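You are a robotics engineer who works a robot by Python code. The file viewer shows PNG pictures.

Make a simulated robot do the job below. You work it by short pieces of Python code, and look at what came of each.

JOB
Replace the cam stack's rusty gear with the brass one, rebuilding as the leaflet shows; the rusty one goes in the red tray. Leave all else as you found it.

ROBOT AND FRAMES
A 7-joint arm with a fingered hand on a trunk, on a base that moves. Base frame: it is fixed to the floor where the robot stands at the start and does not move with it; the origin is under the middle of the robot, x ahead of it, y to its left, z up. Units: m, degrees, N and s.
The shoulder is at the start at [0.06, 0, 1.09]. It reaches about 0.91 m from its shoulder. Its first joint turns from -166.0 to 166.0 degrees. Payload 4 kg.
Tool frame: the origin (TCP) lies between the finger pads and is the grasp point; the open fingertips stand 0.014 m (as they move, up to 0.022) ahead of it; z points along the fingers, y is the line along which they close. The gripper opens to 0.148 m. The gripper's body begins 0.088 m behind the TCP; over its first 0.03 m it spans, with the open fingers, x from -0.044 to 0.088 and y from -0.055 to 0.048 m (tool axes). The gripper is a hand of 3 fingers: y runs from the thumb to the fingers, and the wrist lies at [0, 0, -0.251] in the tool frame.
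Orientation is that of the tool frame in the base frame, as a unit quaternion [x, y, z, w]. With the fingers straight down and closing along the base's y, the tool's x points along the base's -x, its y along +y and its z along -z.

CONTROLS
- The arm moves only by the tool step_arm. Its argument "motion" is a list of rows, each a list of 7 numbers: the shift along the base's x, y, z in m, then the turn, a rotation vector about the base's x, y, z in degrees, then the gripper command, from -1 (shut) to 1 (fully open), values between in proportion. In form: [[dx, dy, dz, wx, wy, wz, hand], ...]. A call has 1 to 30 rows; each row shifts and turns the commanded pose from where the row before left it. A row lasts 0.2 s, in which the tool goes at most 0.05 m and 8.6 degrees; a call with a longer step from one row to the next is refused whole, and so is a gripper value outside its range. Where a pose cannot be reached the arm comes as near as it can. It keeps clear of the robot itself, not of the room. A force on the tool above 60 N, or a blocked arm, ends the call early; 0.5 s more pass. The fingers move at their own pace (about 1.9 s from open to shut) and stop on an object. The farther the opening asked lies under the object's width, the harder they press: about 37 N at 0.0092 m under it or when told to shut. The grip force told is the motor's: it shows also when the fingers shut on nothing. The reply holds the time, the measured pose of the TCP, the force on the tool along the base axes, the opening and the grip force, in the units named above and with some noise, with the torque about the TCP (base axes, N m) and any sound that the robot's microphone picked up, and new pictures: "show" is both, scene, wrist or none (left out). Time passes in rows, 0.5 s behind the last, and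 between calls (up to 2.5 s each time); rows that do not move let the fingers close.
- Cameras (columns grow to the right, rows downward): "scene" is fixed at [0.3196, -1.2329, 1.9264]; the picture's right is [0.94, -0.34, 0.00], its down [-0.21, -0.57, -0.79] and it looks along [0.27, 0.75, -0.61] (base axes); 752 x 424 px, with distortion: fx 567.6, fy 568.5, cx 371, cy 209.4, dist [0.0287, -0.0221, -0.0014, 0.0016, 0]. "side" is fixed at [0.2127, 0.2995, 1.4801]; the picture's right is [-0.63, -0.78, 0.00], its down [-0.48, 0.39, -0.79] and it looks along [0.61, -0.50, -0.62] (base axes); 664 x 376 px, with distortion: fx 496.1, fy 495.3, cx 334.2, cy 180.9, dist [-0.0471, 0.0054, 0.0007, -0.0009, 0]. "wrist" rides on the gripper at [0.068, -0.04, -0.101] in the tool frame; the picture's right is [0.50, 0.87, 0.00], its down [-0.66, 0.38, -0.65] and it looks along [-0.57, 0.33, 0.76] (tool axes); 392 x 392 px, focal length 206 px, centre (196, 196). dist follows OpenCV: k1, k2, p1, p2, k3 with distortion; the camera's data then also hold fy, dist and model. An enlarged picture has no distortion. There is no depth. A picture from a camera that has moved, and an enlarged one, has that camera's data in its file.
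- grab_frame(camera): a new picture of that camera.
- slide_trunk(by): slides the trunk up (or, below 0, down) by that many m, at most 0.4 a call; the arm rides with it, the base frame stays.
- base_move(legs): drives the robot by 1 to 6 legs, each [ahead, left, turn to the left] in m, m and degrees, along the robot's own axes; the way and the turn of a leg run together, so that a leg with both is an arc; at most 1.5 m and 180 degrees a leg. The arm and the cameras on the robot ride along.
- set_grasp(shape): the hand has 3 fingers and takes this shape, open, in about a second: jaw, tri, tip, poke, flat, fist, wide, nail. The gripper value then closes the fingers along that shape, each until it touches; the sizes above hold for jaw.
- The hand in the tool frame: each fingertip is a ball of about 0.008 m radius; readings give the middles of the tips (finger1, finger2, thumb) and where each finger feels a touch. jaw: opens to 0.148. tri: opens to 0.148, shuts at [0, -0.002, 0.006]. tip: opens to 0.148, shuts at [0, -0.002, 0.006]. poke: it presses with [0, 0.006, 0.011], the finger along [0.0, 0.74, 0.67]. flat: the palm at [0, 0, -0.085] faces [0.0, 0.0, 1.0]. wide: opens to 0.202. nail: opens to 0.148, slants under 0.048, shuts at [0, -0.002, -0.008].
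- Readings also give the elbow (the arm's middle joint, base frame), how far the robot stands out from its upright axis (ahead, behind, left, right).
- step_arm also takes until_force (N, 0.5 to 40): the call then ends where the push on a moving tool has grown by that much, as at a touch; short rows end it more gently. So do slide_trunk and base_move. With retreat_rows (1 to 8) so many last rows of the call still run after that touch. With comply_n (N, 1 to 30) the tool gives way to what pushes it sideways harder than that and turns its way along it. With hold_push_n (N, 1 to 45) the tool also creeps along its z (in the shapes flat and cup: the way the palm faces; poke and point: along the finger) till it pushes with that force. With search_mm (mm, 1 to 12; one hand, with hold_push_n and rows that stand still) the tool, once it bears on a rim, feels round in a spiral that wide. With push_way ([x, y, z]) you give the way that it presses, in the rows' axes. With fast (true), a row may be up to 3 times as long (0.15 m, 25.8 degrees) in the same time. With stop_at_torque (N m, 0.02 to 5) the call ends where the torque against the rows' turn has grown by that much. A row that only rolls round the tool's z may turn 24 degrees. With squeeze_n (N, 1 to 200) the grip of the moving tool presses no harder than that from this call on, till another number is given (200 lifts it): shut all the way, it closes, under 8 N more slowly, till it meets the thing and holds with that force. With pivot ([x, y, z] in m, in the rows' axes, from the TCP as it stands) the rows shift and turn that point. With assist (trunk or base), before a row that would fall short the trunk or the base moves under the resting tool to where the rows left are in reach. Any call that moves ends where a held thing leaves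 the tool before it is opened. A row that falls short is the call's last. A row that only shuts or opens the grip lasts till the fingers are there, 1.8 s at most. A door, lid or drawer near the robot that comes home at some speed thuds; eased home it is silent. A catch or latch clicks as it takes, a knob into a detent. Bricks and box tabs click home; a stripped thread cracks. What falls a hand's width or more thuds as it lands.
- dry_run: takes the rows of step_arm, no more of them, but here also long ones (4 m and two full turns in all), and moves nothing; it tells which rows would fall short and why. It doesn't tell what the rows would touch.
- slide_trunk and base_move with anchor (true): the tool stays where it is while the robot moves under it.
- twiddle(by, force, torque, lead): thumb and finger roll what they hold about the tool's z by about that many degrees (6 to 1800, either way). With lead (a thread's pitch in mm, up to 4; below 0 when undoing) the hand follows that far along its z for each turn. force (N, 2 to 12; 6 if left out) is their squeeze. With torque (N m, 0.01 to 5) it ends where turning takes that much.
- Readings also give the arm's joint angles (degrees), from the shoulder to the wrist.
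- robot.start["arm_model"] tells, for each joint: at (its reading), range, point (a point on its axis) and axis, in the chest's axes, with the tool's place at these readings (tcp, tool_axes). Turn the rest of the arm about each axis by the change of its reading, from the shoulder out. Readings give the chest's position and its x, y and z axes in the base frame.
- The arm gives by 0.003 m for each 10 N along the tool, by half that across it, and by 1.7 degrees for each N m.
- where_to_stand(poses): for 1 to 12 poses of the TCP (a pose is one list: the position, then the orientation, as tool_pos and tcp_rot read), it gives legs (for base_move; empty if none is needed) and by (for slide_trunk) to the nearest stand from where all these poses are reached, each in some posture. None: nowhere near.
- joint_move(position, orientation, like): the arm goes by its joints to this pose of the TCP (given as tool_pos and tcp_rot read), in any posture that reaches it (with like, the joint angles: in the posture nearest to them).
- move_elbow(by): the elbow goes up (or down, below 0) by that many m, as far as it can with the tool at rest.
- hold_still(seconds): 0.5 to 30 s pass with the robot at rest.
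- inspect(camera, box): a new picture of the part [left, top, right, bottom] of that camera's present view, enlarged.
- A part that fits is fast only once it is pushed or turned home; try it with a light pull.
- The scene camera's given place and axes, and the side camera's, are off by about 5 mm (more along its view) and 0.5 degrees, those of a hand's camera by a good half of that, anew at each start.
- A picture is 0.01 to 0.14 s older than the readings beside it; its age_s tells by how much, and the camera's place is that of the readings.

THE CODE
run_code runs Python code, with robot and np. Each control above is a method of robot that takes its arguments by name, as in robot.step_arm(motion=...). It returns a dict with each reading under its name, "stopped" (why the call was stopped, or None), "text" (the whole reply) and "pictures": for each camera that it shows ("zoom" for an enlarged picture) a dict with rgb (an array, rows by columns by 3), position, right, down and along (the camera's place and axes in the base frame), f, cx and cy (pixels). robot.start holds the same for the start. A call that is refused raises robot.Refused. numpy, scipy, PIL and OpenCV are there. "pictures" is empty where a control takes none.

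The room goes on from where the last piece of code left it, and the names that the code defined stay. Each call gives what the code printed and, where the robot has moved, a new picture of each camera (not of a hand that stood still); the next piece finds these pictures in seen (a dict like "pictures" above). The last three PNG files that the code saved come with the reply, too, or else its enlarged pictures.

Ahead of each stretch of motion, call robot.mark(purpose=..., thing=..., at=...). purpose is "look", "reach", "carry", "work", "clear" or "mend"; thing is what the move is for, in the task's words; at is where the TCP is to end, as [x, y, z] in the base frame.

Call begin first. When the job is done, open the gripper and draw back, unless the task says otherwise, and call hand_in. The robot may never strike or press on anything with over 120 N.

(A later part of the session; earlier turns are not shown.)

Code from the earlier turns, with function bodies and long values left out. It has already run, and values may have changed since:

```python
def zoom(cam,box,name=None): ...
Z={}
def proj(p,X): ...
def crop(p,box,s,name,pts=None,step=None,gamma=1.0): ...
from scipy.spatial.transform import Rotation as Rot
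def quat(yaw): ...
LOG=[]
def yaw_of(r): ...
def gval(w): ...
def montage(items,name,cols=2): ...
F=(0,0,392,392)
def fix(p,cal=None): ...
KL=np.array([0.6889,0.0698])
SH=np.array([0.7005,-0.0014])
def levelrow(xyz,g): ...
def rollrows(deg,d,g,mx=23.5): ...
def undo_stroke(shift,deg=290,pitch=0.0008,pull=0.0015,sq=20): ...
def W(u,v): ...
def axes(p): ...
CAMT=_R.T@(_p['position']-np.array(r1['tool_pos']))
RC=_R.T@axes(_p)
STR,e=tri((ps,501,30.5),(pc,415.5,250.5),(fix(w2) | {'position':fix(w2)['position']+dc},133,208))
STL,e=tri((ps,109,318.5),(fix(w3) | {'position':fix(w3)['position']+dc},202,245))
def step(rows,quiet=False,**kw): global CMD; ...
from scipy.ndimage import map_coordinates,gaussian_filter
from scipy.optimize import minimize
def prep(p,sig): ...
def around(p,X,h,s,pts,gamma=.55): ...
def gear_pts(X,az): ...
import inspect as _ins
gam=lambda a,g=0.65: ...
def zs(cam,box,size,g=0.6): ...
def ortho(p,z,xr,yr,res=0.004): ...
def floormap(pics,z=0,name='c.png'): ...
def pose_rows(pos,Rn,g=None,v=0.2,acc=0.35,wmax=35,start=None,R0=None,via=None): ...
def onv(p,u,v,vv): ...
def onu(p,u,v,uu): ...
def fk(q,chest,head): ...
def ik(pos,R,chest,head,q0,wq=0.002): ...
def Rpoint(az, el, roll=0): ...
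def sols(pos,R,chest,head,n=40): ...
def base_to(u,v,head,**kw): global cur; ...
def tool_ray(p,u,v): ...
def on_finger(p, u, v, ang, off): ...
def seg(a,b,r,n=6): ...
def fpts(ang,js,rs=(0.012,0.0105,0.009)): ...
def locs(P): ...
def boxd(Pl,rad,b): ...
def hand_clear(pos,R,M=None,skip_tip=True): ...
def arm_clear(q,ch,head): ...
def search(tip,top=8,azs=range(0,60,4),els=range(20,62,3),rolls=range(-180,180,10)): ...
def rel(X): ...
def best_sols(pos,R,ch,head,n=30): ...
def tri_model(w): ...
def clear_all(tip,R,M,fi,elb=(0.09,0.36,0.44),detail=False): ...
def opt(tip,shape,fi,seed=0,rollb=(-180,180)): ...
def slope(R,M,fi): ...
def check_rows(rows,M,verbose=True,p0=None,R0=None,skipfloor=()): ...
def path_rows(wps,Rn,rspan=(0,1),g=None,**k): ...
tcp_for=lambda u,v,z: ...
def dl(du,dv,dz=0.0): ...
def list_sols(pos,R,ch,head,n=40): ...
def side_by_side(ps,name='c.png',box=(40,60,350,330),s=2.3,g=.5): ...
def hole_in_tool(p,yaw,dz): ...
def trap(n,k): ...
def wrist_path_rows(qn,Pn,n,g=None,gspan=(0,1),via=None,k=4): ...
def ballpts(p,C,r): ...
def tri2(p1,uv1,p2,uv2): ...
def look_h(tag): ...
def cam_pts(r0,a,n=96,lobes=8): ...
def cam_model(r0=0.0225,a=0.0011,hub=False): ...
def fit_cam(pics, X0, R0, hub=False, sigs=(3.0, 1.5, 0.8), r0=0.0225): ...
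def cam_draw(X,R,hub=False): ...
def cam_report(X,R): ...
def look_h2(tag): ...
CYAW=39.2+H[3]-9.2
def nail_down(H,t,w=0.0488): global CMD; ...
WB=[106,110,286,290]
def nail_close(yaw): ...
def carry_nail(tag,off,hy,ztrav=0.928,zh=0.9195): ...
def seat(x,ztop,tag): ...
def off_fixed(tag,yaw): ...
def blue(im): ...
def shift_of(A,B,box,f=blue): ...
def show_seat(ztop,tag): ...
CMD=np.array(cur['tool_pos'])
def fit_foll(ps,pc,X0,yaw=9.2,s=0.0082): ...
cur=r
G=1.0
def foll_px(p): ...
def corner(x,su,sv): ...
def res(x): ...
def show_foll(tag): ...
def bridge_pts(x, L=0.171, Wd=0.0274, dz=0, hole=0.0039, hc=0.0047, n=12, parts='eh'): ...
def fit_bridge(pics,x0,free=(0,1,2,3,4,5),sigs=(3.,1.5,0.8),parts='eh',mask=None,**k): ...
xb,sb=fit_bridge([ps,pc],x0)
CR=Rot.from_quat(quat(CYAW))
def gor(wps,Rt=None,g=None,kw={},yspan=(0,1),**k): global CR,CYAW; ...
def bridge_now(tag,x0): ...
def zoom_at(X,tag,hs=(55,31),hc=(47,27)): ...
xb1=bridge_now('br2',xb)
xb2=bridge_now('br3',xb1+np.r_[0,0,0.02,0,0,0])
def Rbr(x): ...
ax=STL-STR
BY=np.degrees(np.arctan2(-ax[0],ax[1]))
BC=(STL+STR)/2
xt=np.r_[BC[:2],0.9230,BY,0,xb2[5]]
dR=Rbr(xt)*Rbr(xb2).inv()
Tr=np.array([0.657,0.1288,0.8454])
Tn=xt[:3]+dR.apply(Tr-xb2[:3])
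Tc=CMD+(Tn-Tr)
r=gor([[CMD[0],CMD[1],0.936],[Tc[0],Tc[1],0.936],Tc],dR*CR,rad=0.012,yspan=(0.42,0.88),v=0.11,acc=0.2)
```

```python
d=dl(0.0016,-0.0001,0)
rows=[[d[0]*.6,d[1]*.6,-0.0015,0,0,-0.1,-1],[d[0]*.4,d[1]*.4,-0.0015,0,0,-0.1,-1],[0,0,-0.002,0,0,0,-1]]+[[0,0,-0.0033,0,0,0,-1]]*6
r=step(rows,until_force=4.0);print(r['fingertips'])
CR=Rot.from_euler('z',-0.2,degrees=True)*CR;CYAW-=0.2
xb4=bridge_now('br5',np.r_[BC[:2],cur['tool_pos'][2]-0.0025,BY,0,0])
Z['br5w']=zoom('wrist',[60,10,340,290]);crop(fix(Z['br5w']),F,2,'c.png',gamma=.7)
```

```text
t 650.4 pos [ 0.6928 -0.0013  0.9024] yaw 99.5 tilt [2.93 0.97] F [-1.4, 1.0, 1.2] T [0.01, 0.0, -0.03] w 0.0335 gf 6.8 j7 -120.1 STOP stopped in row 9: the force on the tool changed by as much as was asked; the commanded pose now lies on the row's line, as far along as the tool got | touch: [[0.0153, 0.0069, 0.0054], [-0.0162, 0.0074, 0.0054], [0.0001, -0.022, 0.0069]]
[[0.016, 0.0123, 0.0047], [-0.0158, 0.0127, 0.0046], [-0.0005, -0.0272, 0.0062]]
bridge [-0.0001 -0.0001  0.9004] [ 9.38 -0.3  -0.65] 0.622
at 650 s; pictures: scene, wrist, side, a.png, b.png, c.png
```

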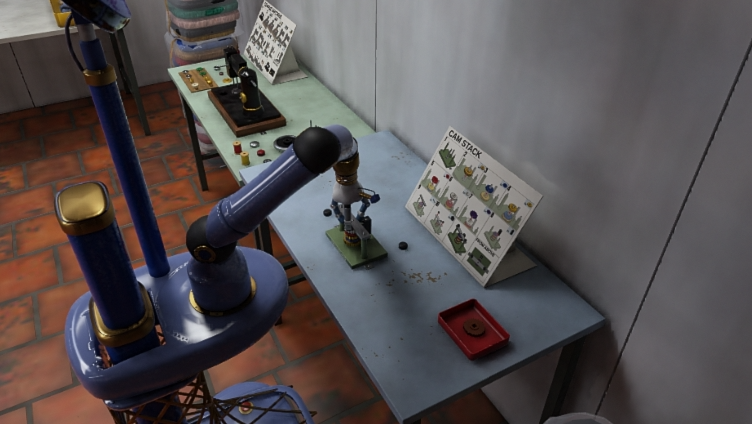

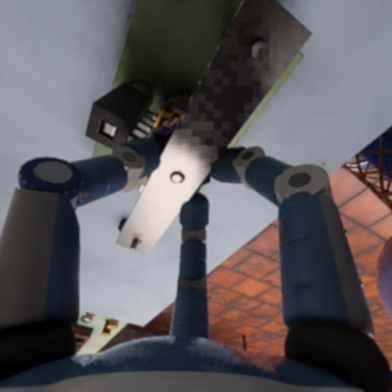

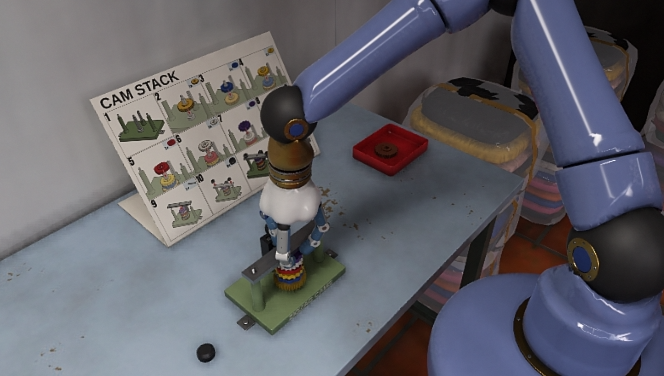

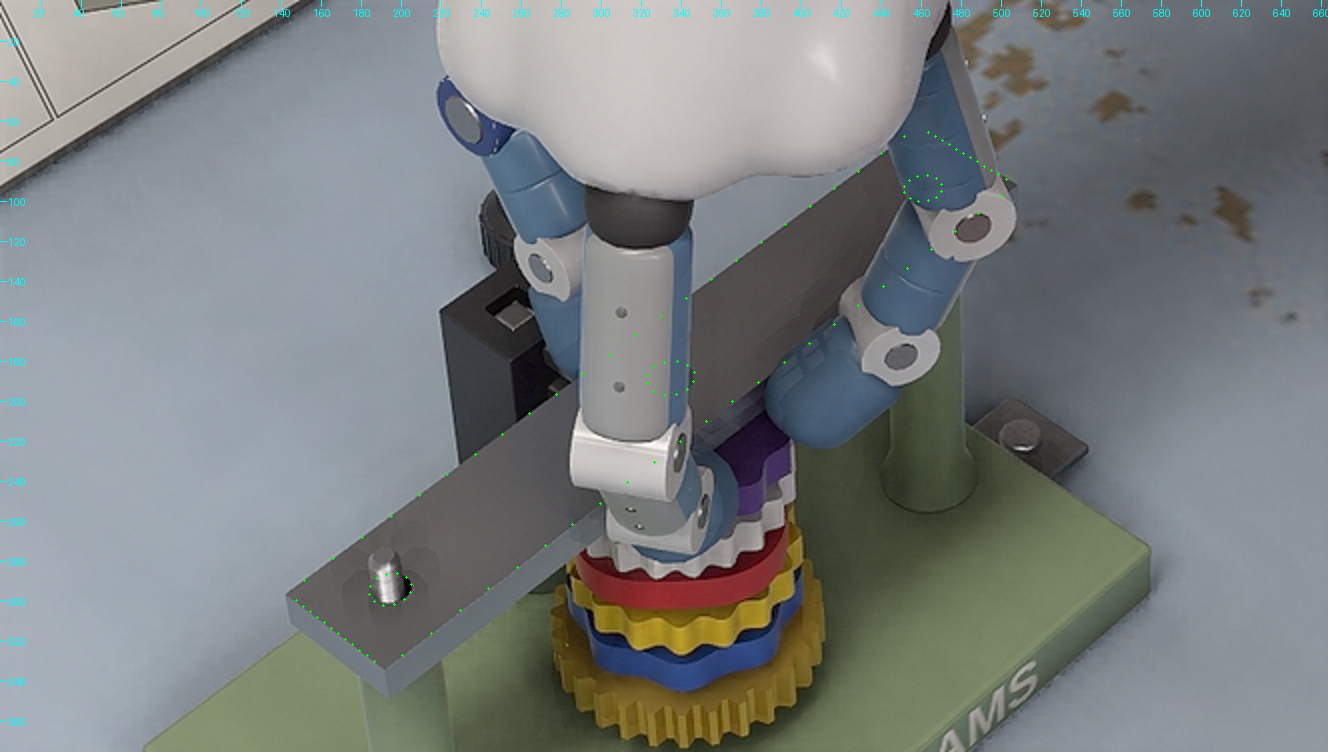

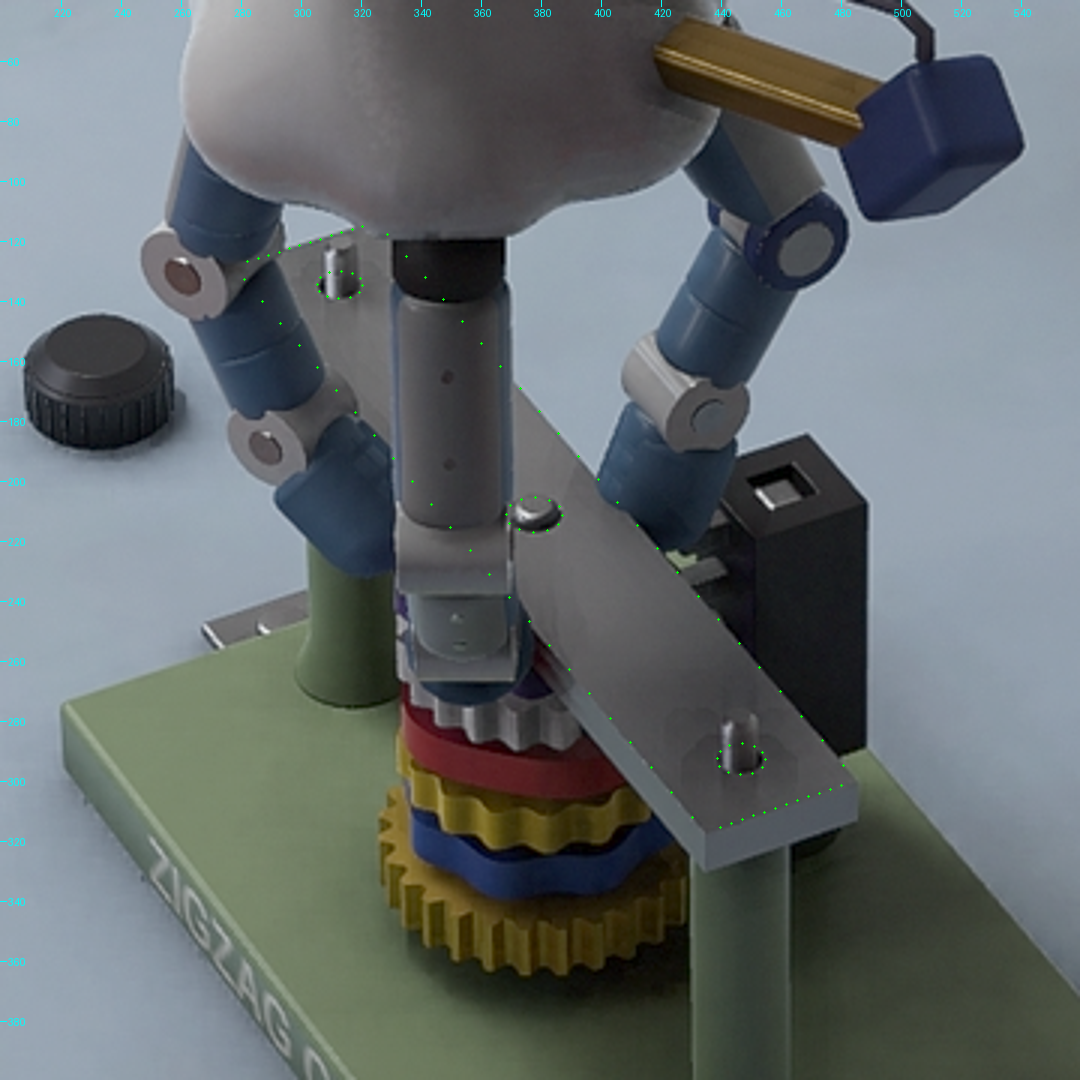

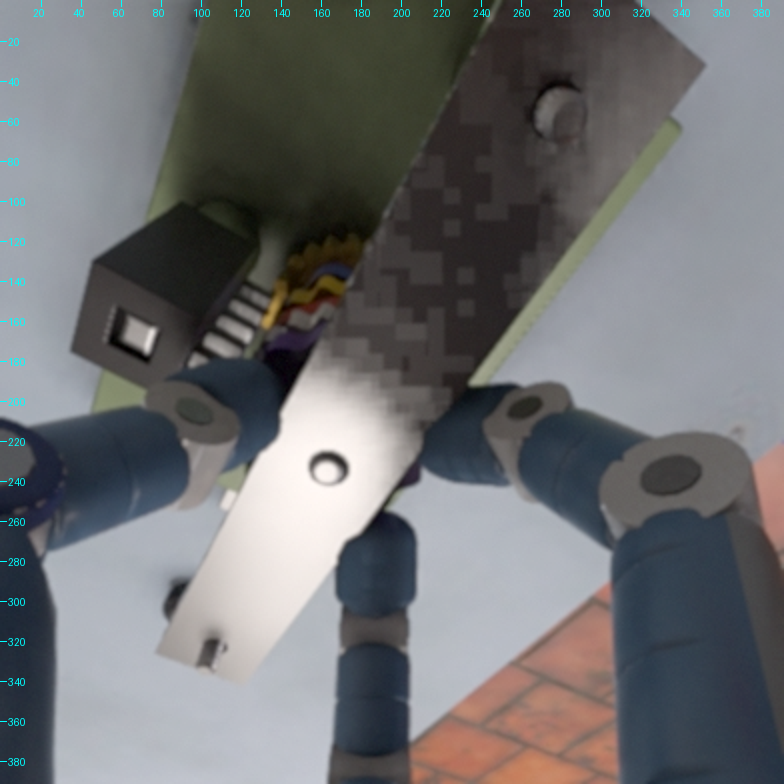

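```python
for i,r in enumerate(LOG[:48]):
    print(i,round(r['t']),np.round(r['tool_pos'],4),round(yaw_of(r),1),'w',r['width'],r['gripper_force'],np.round(r['wrist_force'],1),np.round(r['torque'],2),'j7',r['joint angles'][6],r.get("joints allow a turn about the tool's z of"),r['stopped'],{k:v for k,v in r.items() if k not in LOG[0].keys() and k not in ('touch','pictures')})
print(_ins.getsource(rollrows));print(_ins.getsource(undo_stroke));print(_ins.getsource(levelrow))
```

```text
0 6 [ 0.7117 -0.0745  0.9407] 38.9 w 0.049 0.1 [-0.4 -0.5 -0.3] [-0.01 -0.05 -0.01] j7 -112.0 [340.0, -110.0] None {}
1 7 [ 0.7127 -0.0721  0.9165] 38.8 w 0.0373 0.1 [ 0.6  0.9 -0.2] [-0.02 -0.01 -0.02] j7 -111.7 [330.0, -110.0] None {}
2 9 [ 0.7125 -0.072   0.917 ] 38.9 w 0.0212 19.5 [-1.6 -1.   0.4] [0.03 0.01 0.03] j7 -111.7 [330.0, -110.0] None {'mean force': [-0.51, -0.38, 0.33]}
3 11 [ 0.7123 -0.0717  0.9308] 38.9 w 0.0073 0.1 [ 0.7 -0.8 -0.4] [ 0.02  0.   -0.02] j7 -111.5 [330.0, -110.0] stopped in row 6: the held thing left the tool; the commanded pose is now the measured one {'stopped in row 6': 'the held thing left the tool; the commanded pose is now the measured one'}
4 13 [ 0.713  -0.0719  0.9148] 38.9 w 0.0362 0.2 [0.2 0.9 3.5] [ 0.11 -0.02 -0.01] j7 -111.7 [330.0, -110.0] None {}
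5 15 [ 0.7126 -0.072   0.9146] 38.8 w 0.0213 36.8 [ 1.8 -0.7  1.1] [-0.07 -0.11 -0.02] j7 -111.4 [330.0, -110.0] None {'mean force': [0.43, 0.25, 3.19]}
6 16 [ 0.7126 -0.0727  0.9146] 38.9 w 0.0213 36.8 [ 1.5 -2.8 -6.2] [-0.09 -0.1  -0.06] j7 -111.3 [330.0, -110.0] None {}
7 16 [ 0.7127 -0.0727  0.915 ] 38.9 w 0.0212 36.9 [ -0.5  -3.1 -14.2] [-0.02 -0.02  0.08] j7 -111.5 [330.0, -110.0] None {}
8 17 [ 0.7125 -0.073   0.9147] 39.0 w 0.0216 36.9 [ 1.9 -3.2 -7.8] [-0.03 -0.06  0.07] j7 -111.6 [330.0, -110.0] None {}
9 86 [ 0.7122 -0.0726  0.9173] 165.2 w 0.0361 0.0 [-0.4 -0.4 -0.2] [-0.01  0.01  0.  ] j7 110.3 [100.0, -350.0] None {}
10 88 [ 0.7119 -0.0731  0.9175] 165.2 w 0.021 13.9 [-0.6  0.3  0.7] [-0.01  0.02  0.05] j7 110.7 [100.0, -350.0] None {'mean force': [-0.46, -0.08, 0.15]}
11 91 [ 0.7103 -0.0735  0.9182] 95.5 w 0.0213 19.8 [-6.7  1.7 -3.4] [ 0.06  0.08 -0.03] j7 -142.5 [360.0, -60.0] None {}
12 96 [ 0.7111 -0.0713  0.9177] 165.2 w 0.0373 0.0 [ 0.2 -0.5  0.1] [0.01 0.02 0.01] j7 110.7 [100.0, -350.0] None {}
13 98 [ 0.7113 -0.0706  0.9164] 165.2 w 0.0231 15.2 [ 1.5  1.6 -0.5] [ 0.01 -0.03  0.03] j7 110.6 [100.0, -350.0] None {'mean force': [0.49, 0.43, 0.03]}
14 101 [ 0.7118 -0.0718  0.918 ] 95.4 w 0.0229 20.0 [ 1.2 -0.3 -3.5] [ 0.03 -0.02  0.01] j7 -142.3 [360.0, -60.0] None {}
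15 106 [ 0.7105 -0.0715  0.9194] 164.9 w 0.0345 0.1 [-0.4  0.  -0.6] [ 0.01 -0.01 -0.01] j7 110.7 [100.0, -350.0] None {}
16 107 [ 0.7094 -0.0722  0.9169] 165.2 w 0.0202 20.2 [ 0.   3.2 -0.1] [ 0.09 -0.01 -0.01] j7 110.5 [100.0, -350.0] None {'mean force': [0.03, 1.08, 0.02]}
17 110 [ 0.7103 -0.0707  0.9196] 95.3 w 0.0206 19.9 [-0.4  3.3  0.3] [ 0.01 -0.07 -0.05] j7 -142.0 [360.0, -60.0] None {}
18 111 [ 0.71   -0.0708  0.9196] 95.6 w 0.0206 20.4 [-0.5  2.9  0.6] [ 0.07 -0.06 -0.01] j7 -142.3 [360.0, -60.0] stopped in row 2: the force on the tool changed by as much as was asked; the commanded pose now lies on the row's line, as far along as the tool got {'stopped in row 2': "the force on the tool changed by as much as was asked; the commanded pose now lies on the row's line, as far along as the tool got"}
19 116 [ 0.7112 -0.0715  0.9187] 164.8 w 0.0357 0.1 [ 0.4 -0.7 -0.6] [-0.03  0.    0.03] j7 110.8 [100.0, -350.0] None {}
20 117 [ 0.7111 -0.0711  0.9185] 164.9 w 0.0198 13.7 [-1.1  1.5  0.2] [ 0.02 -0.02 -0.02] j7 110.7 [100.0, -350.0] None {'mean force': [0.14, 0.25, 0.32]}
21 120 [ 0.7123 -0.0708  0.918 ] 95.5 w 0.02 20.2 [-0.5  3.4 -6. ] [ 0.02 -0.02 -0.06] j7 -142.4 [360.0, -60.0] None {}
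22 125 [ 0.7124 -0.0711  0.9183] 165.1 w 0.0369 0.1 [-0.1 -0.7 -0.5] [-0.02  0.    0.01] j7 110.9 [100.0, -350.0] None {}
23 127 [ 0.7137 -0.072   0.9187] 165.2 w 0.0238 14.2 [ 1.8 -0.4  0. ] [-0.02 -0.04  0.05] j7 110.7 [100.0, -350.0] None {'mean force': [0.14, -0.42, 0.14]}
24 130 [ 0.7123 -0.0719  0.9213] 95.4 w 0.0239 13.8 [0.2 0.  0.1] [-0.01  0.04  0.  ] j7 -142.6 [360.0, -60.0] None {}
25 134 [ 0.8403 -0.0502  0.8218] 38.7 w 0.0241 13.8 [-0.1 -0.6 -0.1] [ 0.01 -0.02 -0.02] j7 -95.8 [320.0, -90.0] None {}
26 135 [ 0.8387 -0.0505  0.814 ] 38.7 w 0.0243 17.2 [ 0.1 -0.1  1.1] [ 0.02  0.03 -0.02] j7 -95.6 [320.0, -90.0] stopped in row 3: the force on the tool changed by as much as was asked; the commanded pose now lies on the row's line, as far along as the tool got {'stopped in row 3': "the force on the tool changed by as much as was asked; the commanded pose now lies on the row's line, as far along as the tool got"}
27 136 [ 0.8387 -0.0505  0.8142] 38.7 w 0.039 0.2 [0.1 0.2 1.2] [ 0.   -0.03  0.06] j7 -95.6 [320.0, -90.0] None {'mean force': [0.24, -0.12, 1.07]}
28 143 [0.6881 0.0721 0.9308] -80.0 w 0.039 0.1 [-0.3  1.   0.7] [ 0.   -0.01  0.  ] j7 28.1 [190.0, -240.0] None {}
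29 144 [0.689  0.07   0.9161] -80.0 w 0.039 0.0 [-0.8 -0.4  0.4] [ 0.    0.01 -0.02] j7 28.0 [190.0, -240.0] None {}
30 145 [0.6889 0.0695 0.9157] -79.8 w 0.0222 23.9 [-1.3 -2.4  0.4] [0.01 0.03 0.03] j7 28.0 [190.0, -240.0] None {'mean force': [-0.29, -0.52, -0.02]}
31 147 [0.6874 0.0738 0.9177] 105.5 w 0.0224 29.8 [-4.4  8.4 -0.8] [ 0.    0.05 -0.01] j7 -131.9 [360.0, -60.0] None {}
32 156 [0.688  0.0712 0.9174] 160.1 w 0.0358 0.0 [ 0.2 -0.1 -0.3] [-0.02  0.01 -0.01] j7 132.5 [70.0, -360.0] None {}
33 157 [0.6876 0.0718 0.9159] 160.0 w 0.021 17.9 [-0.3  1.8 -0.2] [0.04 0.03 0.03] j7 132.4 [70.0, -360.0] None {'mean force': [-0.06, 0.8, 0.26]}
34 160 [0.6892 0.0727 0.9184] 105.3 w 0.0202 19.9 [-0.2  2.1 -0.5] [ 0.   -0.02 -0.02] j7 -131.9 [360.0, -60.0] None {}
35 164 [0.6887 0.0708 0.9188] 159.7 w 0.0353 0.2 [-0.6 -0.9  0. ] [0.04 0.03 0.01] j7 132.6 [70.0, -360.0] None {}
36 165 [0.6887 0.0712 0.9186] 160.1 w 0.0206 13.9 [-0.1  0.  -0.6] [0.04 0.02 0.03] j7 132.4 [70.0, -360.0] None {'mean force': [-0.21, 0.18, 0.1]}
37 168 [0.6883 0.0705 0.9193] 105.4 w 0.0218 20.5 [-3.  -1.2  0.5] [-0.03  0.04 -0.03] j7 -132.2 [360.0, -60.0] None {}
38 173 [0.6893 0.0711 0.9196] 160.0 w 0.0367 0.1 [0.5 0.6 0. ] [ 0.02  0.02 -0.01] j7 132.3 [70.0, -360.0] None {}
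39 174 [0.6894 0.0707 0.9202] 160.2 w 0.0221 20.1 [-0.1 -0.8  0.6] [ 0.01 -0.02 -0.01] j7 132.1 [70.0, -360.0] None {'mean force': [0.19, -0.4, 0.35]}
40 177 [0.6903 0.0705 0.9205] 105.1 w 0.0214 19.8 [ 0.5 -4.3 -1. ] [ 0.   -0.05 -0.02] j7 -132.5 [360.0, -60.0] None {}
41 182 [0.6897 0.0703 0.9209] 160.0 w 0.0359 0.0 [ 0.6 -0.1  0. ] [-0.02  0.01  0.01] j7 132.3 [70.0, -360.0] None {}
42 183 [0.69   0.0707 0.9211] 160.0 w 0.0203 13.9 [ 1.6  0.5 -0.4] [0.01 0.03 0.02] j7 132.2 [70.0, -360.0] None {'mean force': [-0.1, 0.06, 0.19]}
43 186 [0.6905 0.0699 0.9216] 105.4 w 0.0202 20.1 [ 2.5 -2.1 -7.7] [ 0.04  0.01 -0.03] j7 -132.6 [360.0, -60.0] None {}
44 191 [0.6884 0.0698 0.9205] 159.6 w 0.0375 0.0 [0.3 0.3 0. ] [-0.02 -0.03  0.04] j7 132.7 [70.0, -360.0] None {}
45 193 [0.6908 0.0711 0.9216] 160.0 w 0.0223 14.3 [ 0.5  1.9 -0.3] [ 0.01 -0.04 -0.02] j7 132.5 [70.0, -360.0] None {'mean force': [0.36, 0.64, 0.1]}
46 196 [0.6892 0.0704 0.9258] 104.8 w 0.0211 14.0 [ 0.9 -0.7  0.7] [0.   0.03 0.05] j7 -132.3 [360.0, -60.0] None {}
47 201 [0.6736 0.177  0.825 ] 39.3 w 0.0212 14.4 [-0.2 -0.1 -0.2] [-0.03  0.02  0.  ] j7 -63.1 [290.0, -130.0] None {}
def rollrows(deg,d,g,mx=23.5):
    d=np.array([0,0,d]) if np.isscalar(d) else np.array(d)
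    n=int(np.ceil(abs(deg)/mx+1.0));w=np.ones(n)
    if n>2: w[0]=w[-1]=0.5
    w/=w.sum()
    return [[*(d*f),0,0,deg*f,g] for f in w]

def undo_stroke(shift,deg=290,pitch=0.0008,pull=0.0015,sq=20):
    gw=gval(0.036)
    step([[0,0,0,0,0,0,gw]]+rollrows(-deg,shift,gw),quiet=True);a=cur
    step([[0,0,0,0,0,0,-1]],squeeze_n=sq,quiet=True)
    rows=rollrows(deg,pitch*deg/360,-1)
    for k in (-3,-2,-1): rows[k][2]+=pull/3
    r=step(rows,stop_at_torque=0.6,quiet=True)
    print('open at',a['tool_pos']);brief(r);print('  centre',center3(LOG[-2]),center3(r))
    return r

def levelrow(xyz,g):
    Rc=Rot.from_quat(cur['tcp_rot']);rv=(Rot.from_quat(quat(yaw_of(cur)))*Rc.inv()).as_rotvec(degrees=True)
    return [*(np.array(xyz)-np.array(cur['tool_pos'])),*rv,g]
at 650 s; pictures: none, as the robot has not moved
```

```python
def nut_pts(x,rt=0.0097,ro=0.0135,h=0.0145,hk=0.0100,n=36):
    a=np.linspace(0,2*np.pi,n,endpoint=False);c,s=np.cos(a),np.sin(a)
    P=[np.c_[x[0]+rt*c,x[1]+rt*s,np.full(n,x[2])],np.c_[x[0]+ro*c,x[1]+ro*s,np.full(n,x[2]-h+hk)],np.c_[x[0]+ro*c,x[1]+ro*s,np.full(n,x[2]-h)]]
    return P,np.c_[-s,c,np.zeros(n)]
NL0=np.array([0.672,0.177,0.8145]);NR0=np.array([0.840,-0.051,0.8145])
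psl,pcl=zoom_at(NL0,'nl0');psr,pcr=zoom_at(NR0,'nr0')
montage([around(psl,NL0,90,4,np.vstack(nut_pts(NL0)[0])),around(pcl,NL0,60,6,np.vstack(nut_pts(NL0)[0]))],'a.png')
montage([around(psr,NR0,90,4,np.vstack(nut_pts(NR0)[0])),around(pcr,NR0,60,6,np.vstack(nut_pts(NR0)[0]))],'b.png')
```

```text
at 650 s; pictures: a.png, b.png
```

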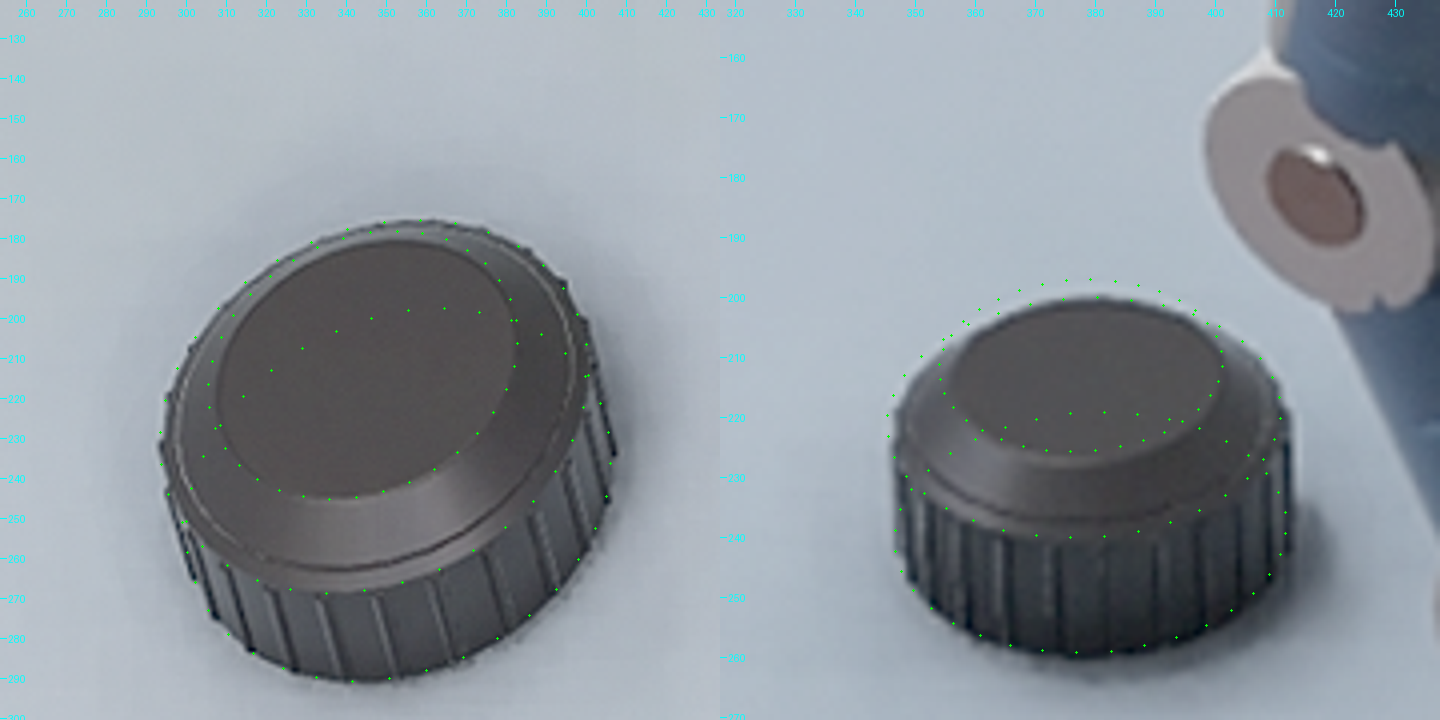

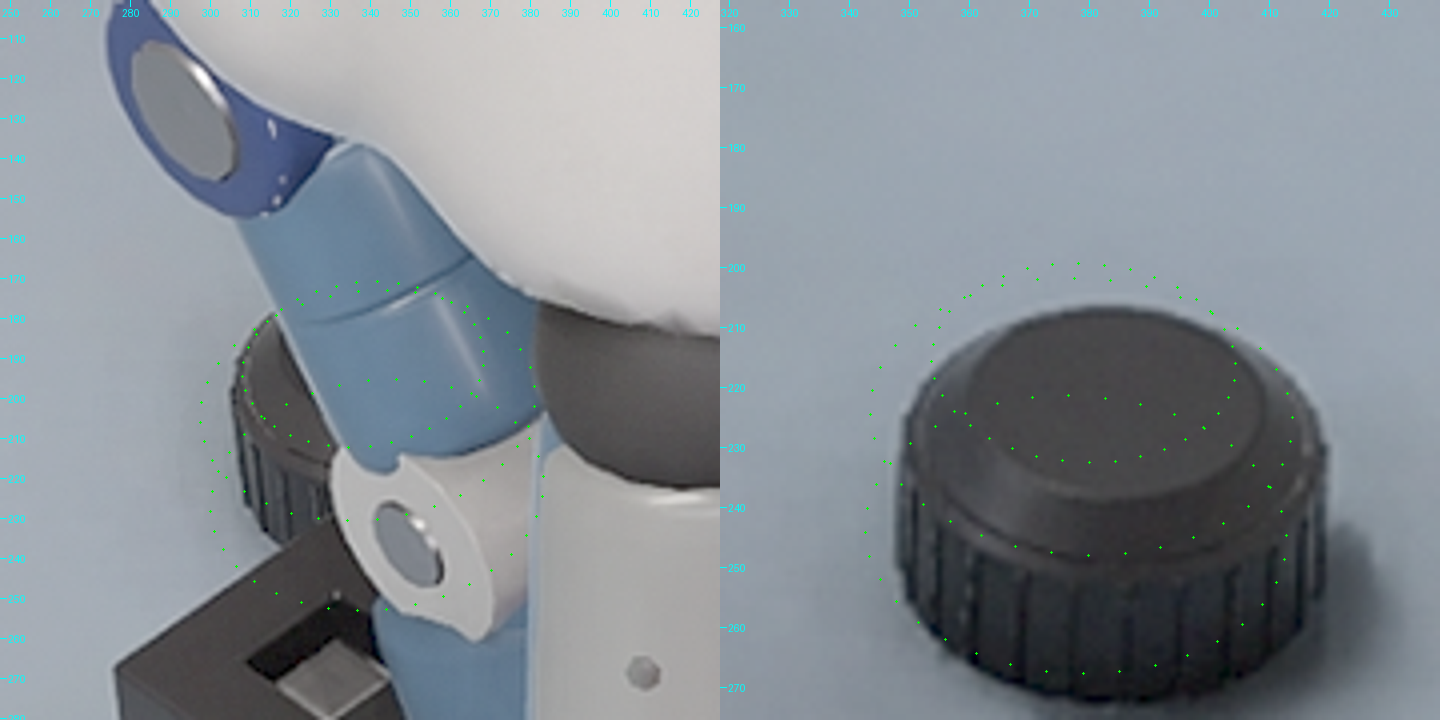

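```python
def fit_nut(pics,X0,free=(0,1,2),sigs=(3.,1.5,0.8),rt=0.0094):
    x=np.array(X0,float);free=list(free)
    for sig in sigs:
        ims=[prep(p,sig) for p in pics]
        def f(y):
            xx=x.copy();xx[free]+=y*1e-3;P,N=nut_pts(xx,rt=rt,ro=0.0135,h=0.0140,hk=0.0098,n=48);s=0
            for p,im in zip(pics,ims):
                v=p['position']-xx;v[2]=0;v/=np.linalg.norm(v);rad=np.c_[N[:,1],-N[:,0],N[:,2]];near=rad@v
                side=np.cross([0,0,1],v);Pe=np.array([xx+sg*0.0135*side+[0,0,-dz] for sg in(-1,1) for dz in np.linspace(0.005,0.013,8)]);Ne=np.tile([0,0,1.],(16,1))
                PP=np.vstack([P[0],P[2][near>0.1],Pe]);NN=np.vstack([N,N[near>0.1],Ne])
                a=proj(p,PP);b=proj(p,PP+NN*1e-4);t=b-a;t/=np.linalg.norm(t,axis=1)[:,None];nn=np.stack([-t[:,1],t[:,0]],1)*max(sig,1)
                g=np.stack([map_coordinates(c,(a+nn)[:,::-1].T,order=1,mode='nearest')-map_coordinates(c,(a-nn)[:,::-1].T,order=1,mode='nearest') for c in im],1)
                s+=np.sqrt(np.linalg.norm(g,axis=1)+1e-3).mean()
            return -s
        n=len(free);o=minimize(f,np.zeros(n),method='Nelder-Mead',options=dict(initial_simplex=np.vstack([np.zeros(n),np.eye(n)*0.25*sig]),xatol=0.01,fatol=1e-6))
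        x[free]+=o.x*1e-3
    return x,-o.fun
def nut_draw(x): return np.vstack(nut_pts(x,rt=0.0094,ro=0.0135,h=0.0140,hk=0.0098,n=24)[0])
NLx,s1=fit_nut([psl,pcl],NL0);psr2=fix(Z['pu1s']);NRx,s2=fit_nut([psr2,pcr],NR0+[0.001,-0.003,0]);print(NLx,s1,NRx,s2)
montage([around(psl,NLx,90,4,nut_draw(NLx)),around(pcl,NLx,60,6,nut_draw(NLx))],'a.png')
montage([around(psr2,NRx,60,6,nut_draw(NRx)),around(pcr,NRx,60,6,nut_draw(NRx))],'b.png')
T=np.array(cur['tool_pos'])
rows=[[*(np.r_[KL[:2],0.92]-T),0,0,25,0]]+[[0,0,0,0,0,-85,0]]*4
print(robot.dry_run(motion=rows)['text'])
```

```text
[0.6724 0.177  0.8133] 0.8813577890396118 [ 0.8409 -0.0548  0.8143] 0.86781907081604
every row is in reach
fingertips at the last pose, as now bent (base frame): [[0.695, 0.049, 0.915], [0.668, 0.067, 0.916], [0.705, 0.09, 0.916]]
at 650 s; pictures: scene, wrist, side, a.png, b.png
```

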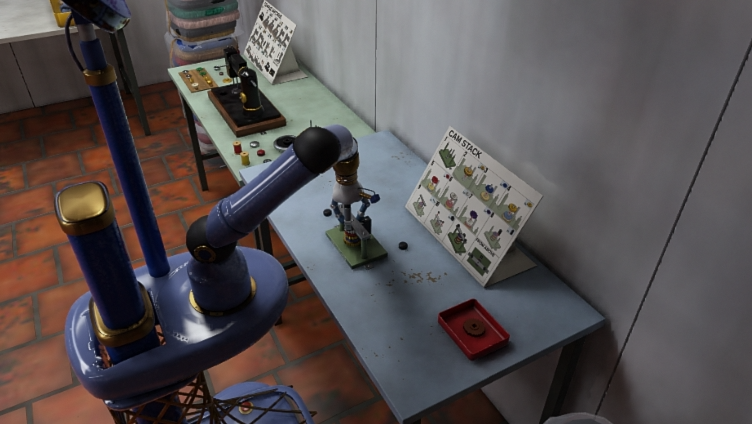

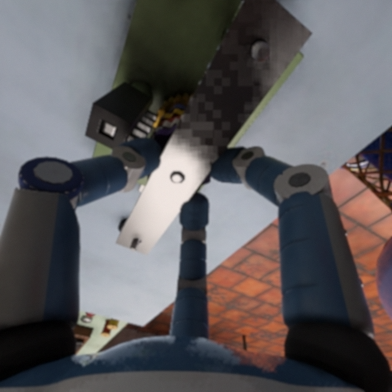

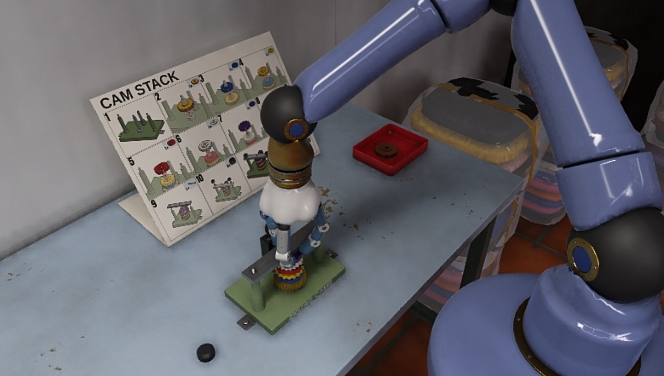

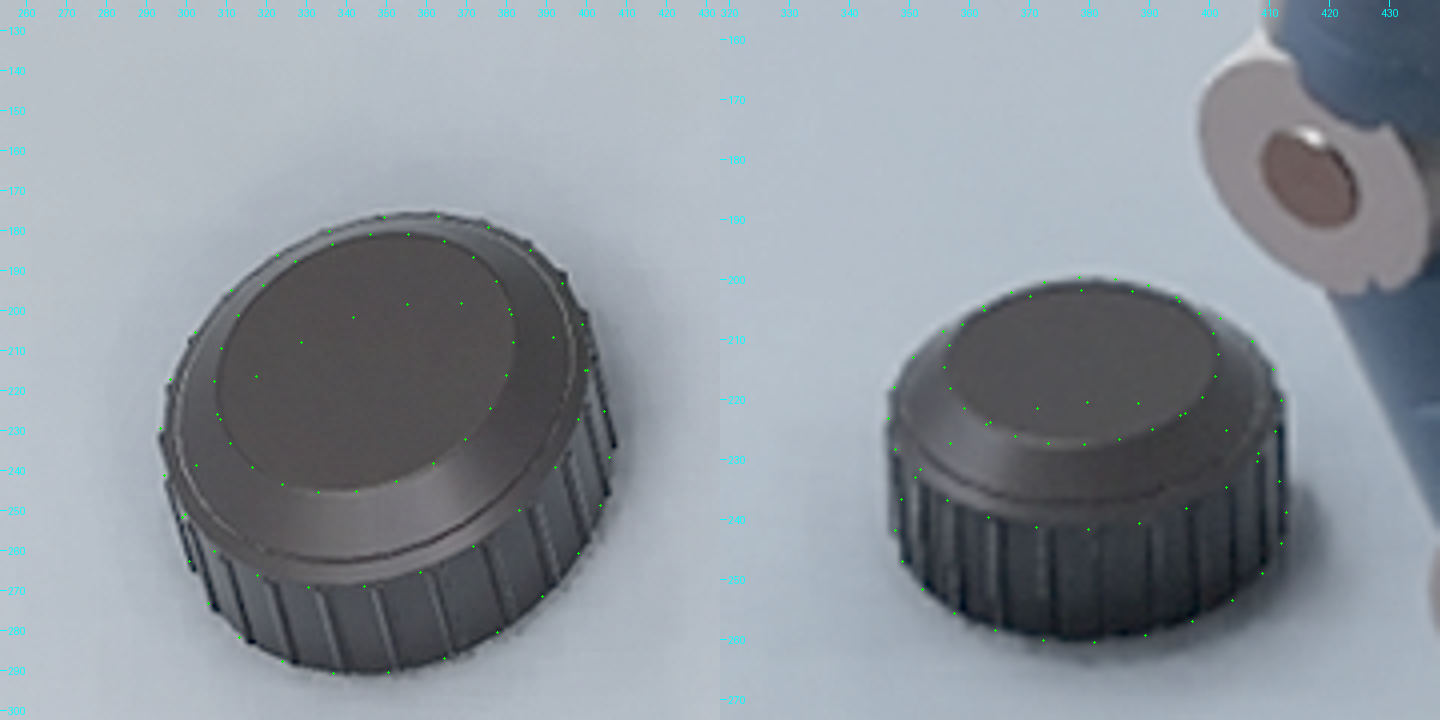

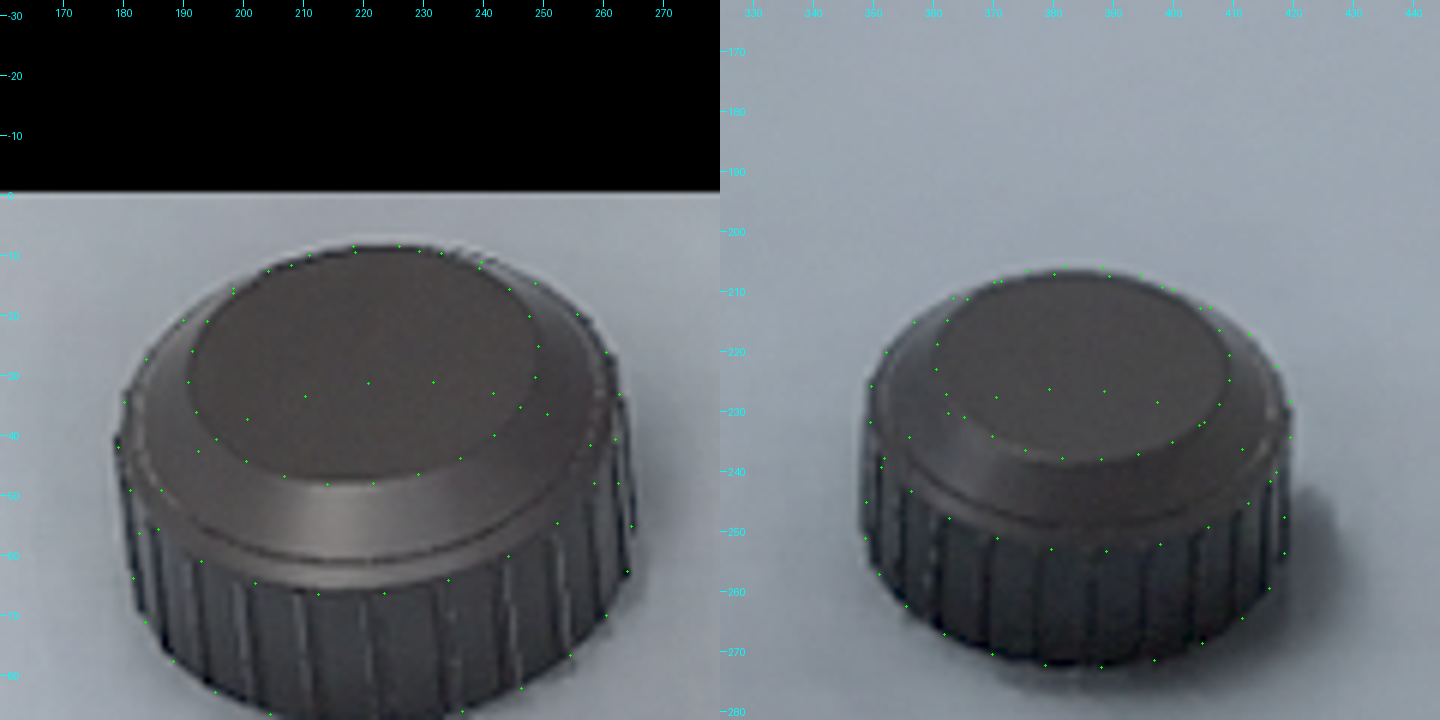

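```python
robot.mark(purpose="clear",thing="bridge",at=[CMD[0],CMD[1],0.936])
step([[0,0,0,0,0,0,gval(0.053)]],quiet=True);print('released',cur['width'],cur['wrist_force'],cur.get('touch'))
robot.mark(purpose="reach",thing="left thumb nut",at=[NLx[0],NLx[1],0.8155])
T=NLx[:2]+[0.0,0.001]
r=gor([[CMD[0],CMD[1],0.938],[*T,0.938],[*T,0.834]],Rot.from_quat(quat(120)),gval(0.040),rad=0.018,gspan=(0.35,0.65),yspan=(0.2,0.7),kw=dict(squeeze_n=200));print(r['fingertips'],r['joint angles'])
def hand_from_nut(tag,N):
    Z[tag]=zoom('wrist',[121,90,261,230]);pf=fix(Z[tag])
    x=max((fit_nut([pf],N+[dx,dy,0],free=(0,1)) for dx in (-.002,.002) for dy in (-.002,.002)),key=lambda a:a[1])[0]
    R=axes(pf)@RC.T;t=pf['position']-R@CAMT+(N-x);print('true tcp',t,'nut',N)
    crop(pf,F,2,'c.png',gamma=.6,pts=proj(pf,nut_draw(x)));return t
t=hand_from_nut('nl1w',NLx)
xb5=bridge_now('br6',xb4)
```

```text
released 0.0532 [-0.5, -0.5, 0.7] None
t 654.2 pos [0.6717 0.1793 0.8339] yaw 120.0 tilt [ 0. -0.] F [-0.1, 0.5, -0.1] T [-0.01, -0.02, -0.03] w 0.0405 gf 0.1 j7 -126.4
[[0.024, 0.0134, 0.0054], [-0.0237, 0.0149, 0.0063], [-0.0001, -0.028, 0.0057]] [0.4, 63.1, 57.9, 90.5, -59.3, 61.4, -126.4]
true tcp [0.6728 0.176  0.8335] nut [0.6724 0.177  0.8133]
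bridge [-0.     -0.0004  0.9003] [ 9.42 -0.31  0.78] 0.779
at 654 s; pictures: scene, wrist, side, c.png, a.png, b.png
```

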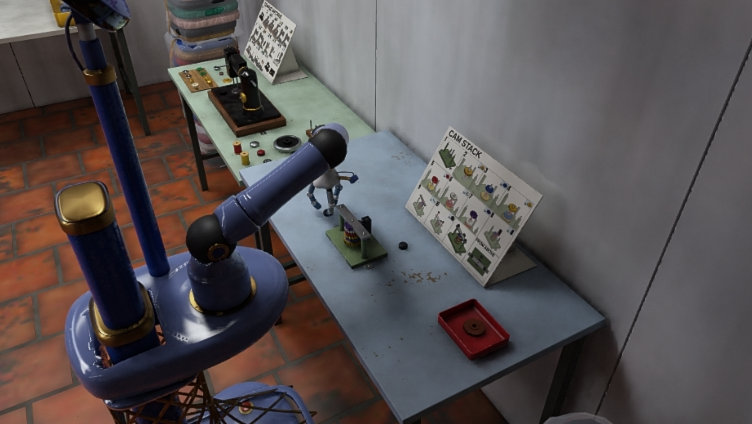

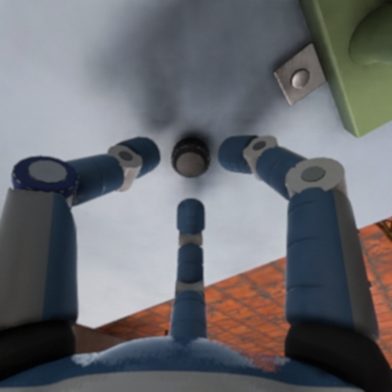

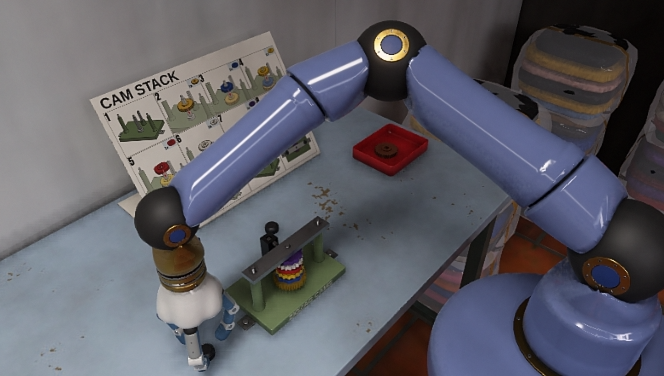

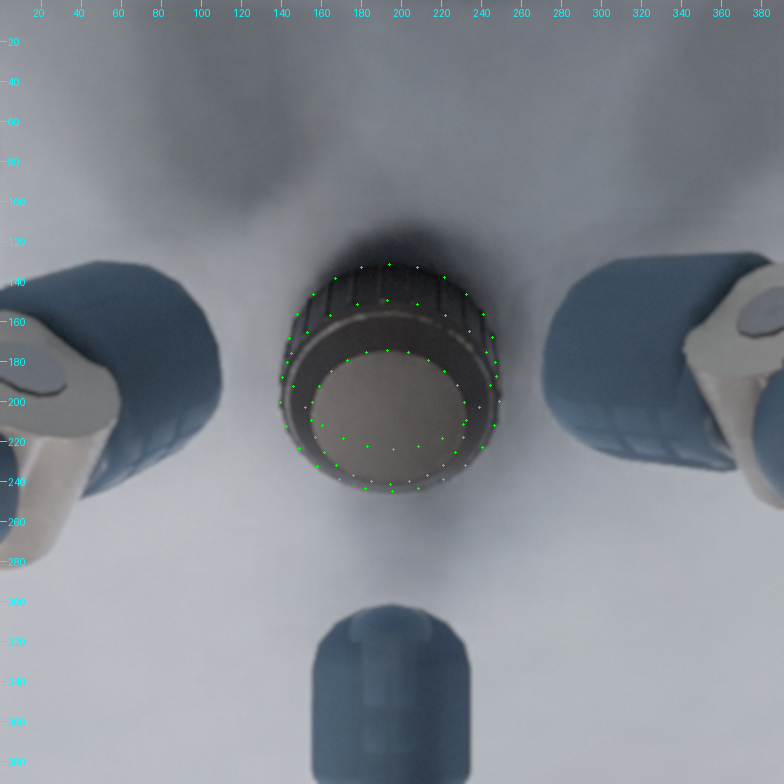

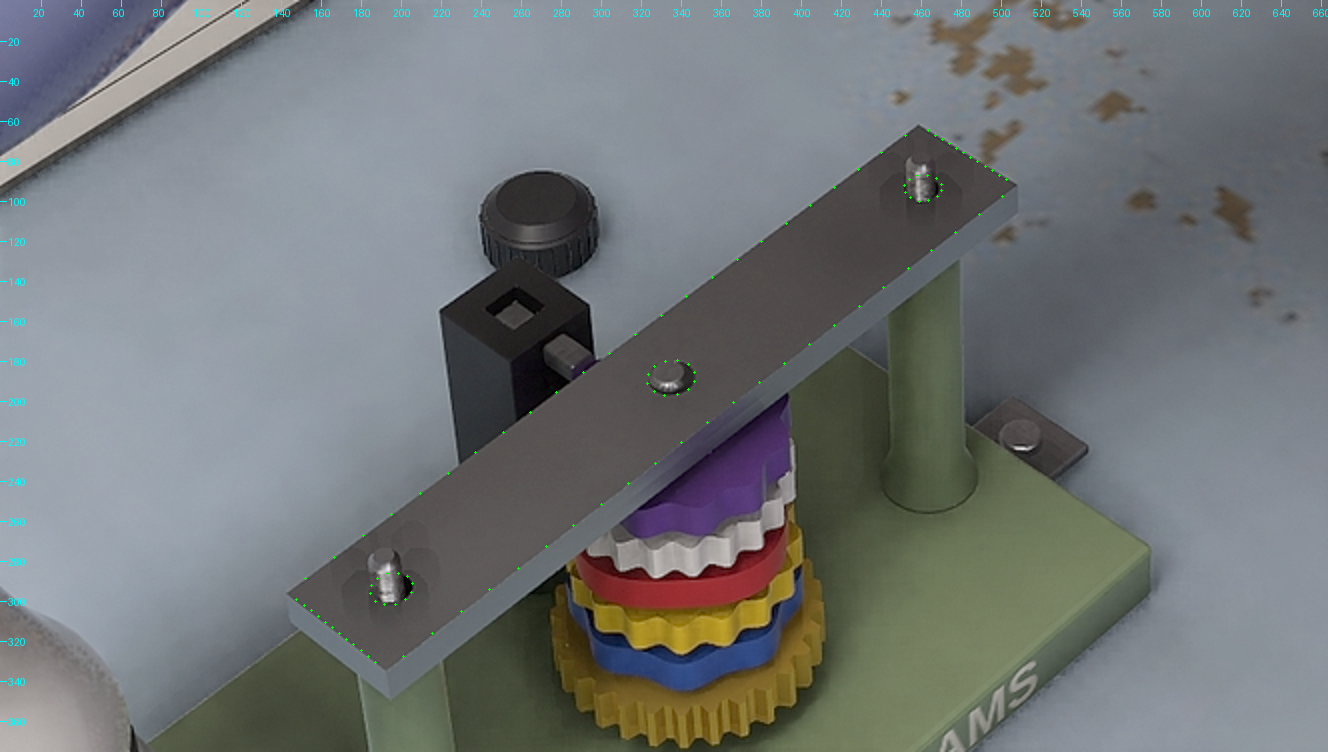

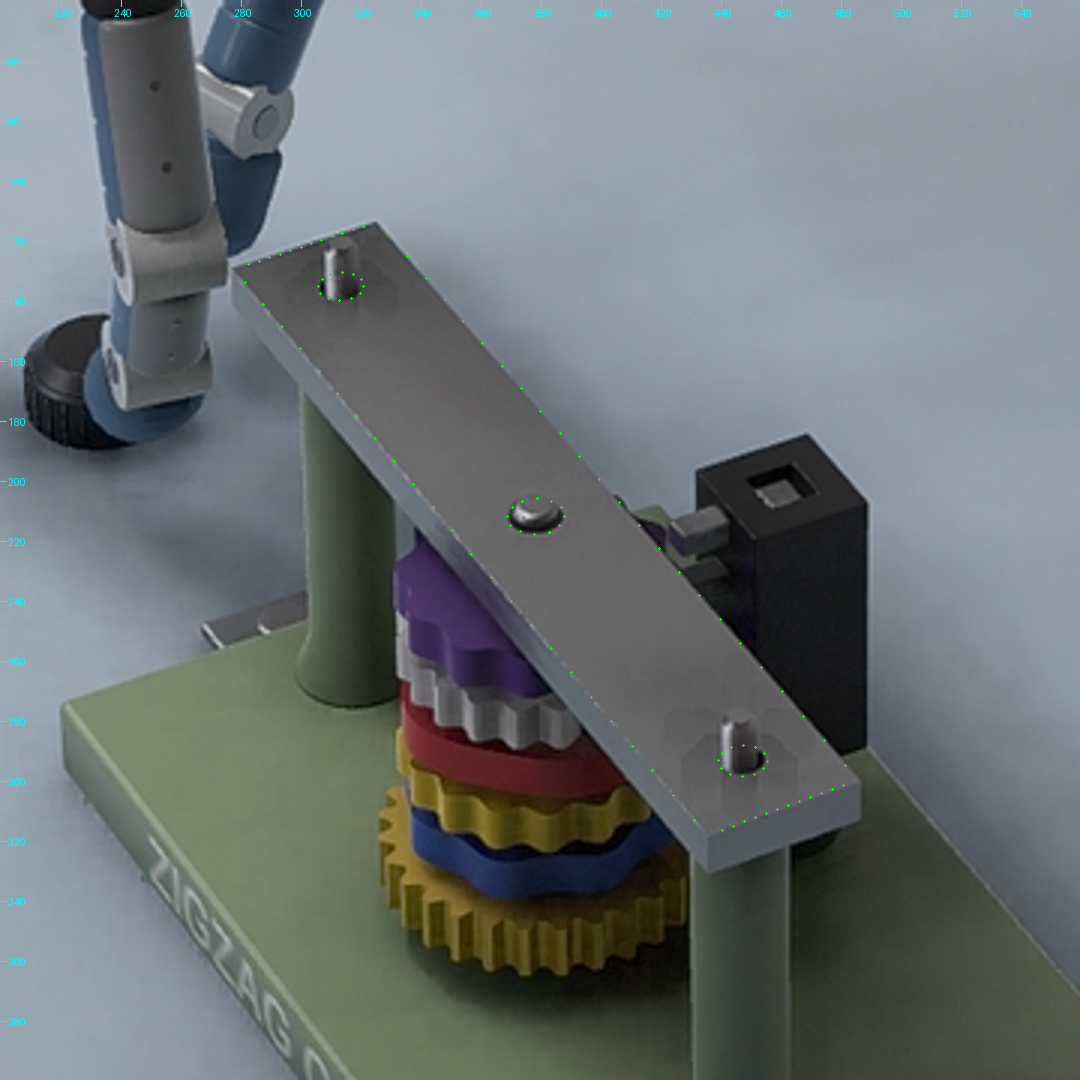

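```python
def pick_nut(N,t,name,dest):
    d=(N[:2]-t[:2])*0.8;g=G
    r=step([[*(d*0.6),-0.002,0,0,0,g],[*(d*0.4),-0.004,0,0,0,g],[0,0,-0.005,0,0,0,g],[0,0,-0.004,0,0,0,g],[0,0,-0.003,0,0,0,g],[0,0,-0.002,0,0,0,g]],until_force=2.5)
    r=step([[0,0,0,0,0,0,-1]]*2,squeeze_n=14);print(r['fingertips'])
    a=zoom('wrist',WB)
    return a
def nut_px(p):
    p=fix(p);R=axes(p)@RC.T;t=p['position']-R@CAMT
    c=max((fit_nut([p],t+[dx,dy,-0.001],free=(0,1)) for dx in (-.0015,.0015) for dy in (-.0015,.0015)),key=lambda a:a[1])[0]
    return proj(p,c).round(1),(R.T@(c-t)).round(4)
Z['nl2w']=pick_nut(NLx,t,'left thumb nut',KL)
print(nut_px(Z['nl2w']));crop(fix(Z['nl2w']),F,2,'c.png',gamma=.6)
```

```text
t 656.2 pos [0.6721 0.1792 0.8156] yaw 120.0 tilt [ 0. -0.] F [-0.1, -0.3, 0.7] T [-0.02, -0.02, -0.02] w 0.0411 gf 0.0 j7 -126.0 STOP stopped in row 6: the force on the tool changed by as much as was asked; the commanded pose now lies on the row's line, as far along as the tool got | touch: [[0.023, 0.0141, 0.0149], [-0.0233, 0.0124, 0.0149], None]
t 657.7 pos [0.6722 0.1793 0.8152] yaw 120.0 tilt [0.06 0.1 ] F [0.07, -0.2, 1.11] T [0.02, -0.03, 0.01] w 0.0231 gf 14.6 j7 -126.0 | touch: [[0.0112, 0.0065, 0.0046], [-0.0108, 0.0058, 0.0051], [-0.0006, -0.013, 0.0047]]
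[[0.0161, 0.0075, 0.005], [-0.0159, 0.0087, 0.0044], [-0.0003, -0.0177, 0.0052]]
(array([181.6, 160.2]), array([-0.0022,  0.0004,  0.001 ]))
at 658 s; pictures: scene, wrist, side, c.png
```

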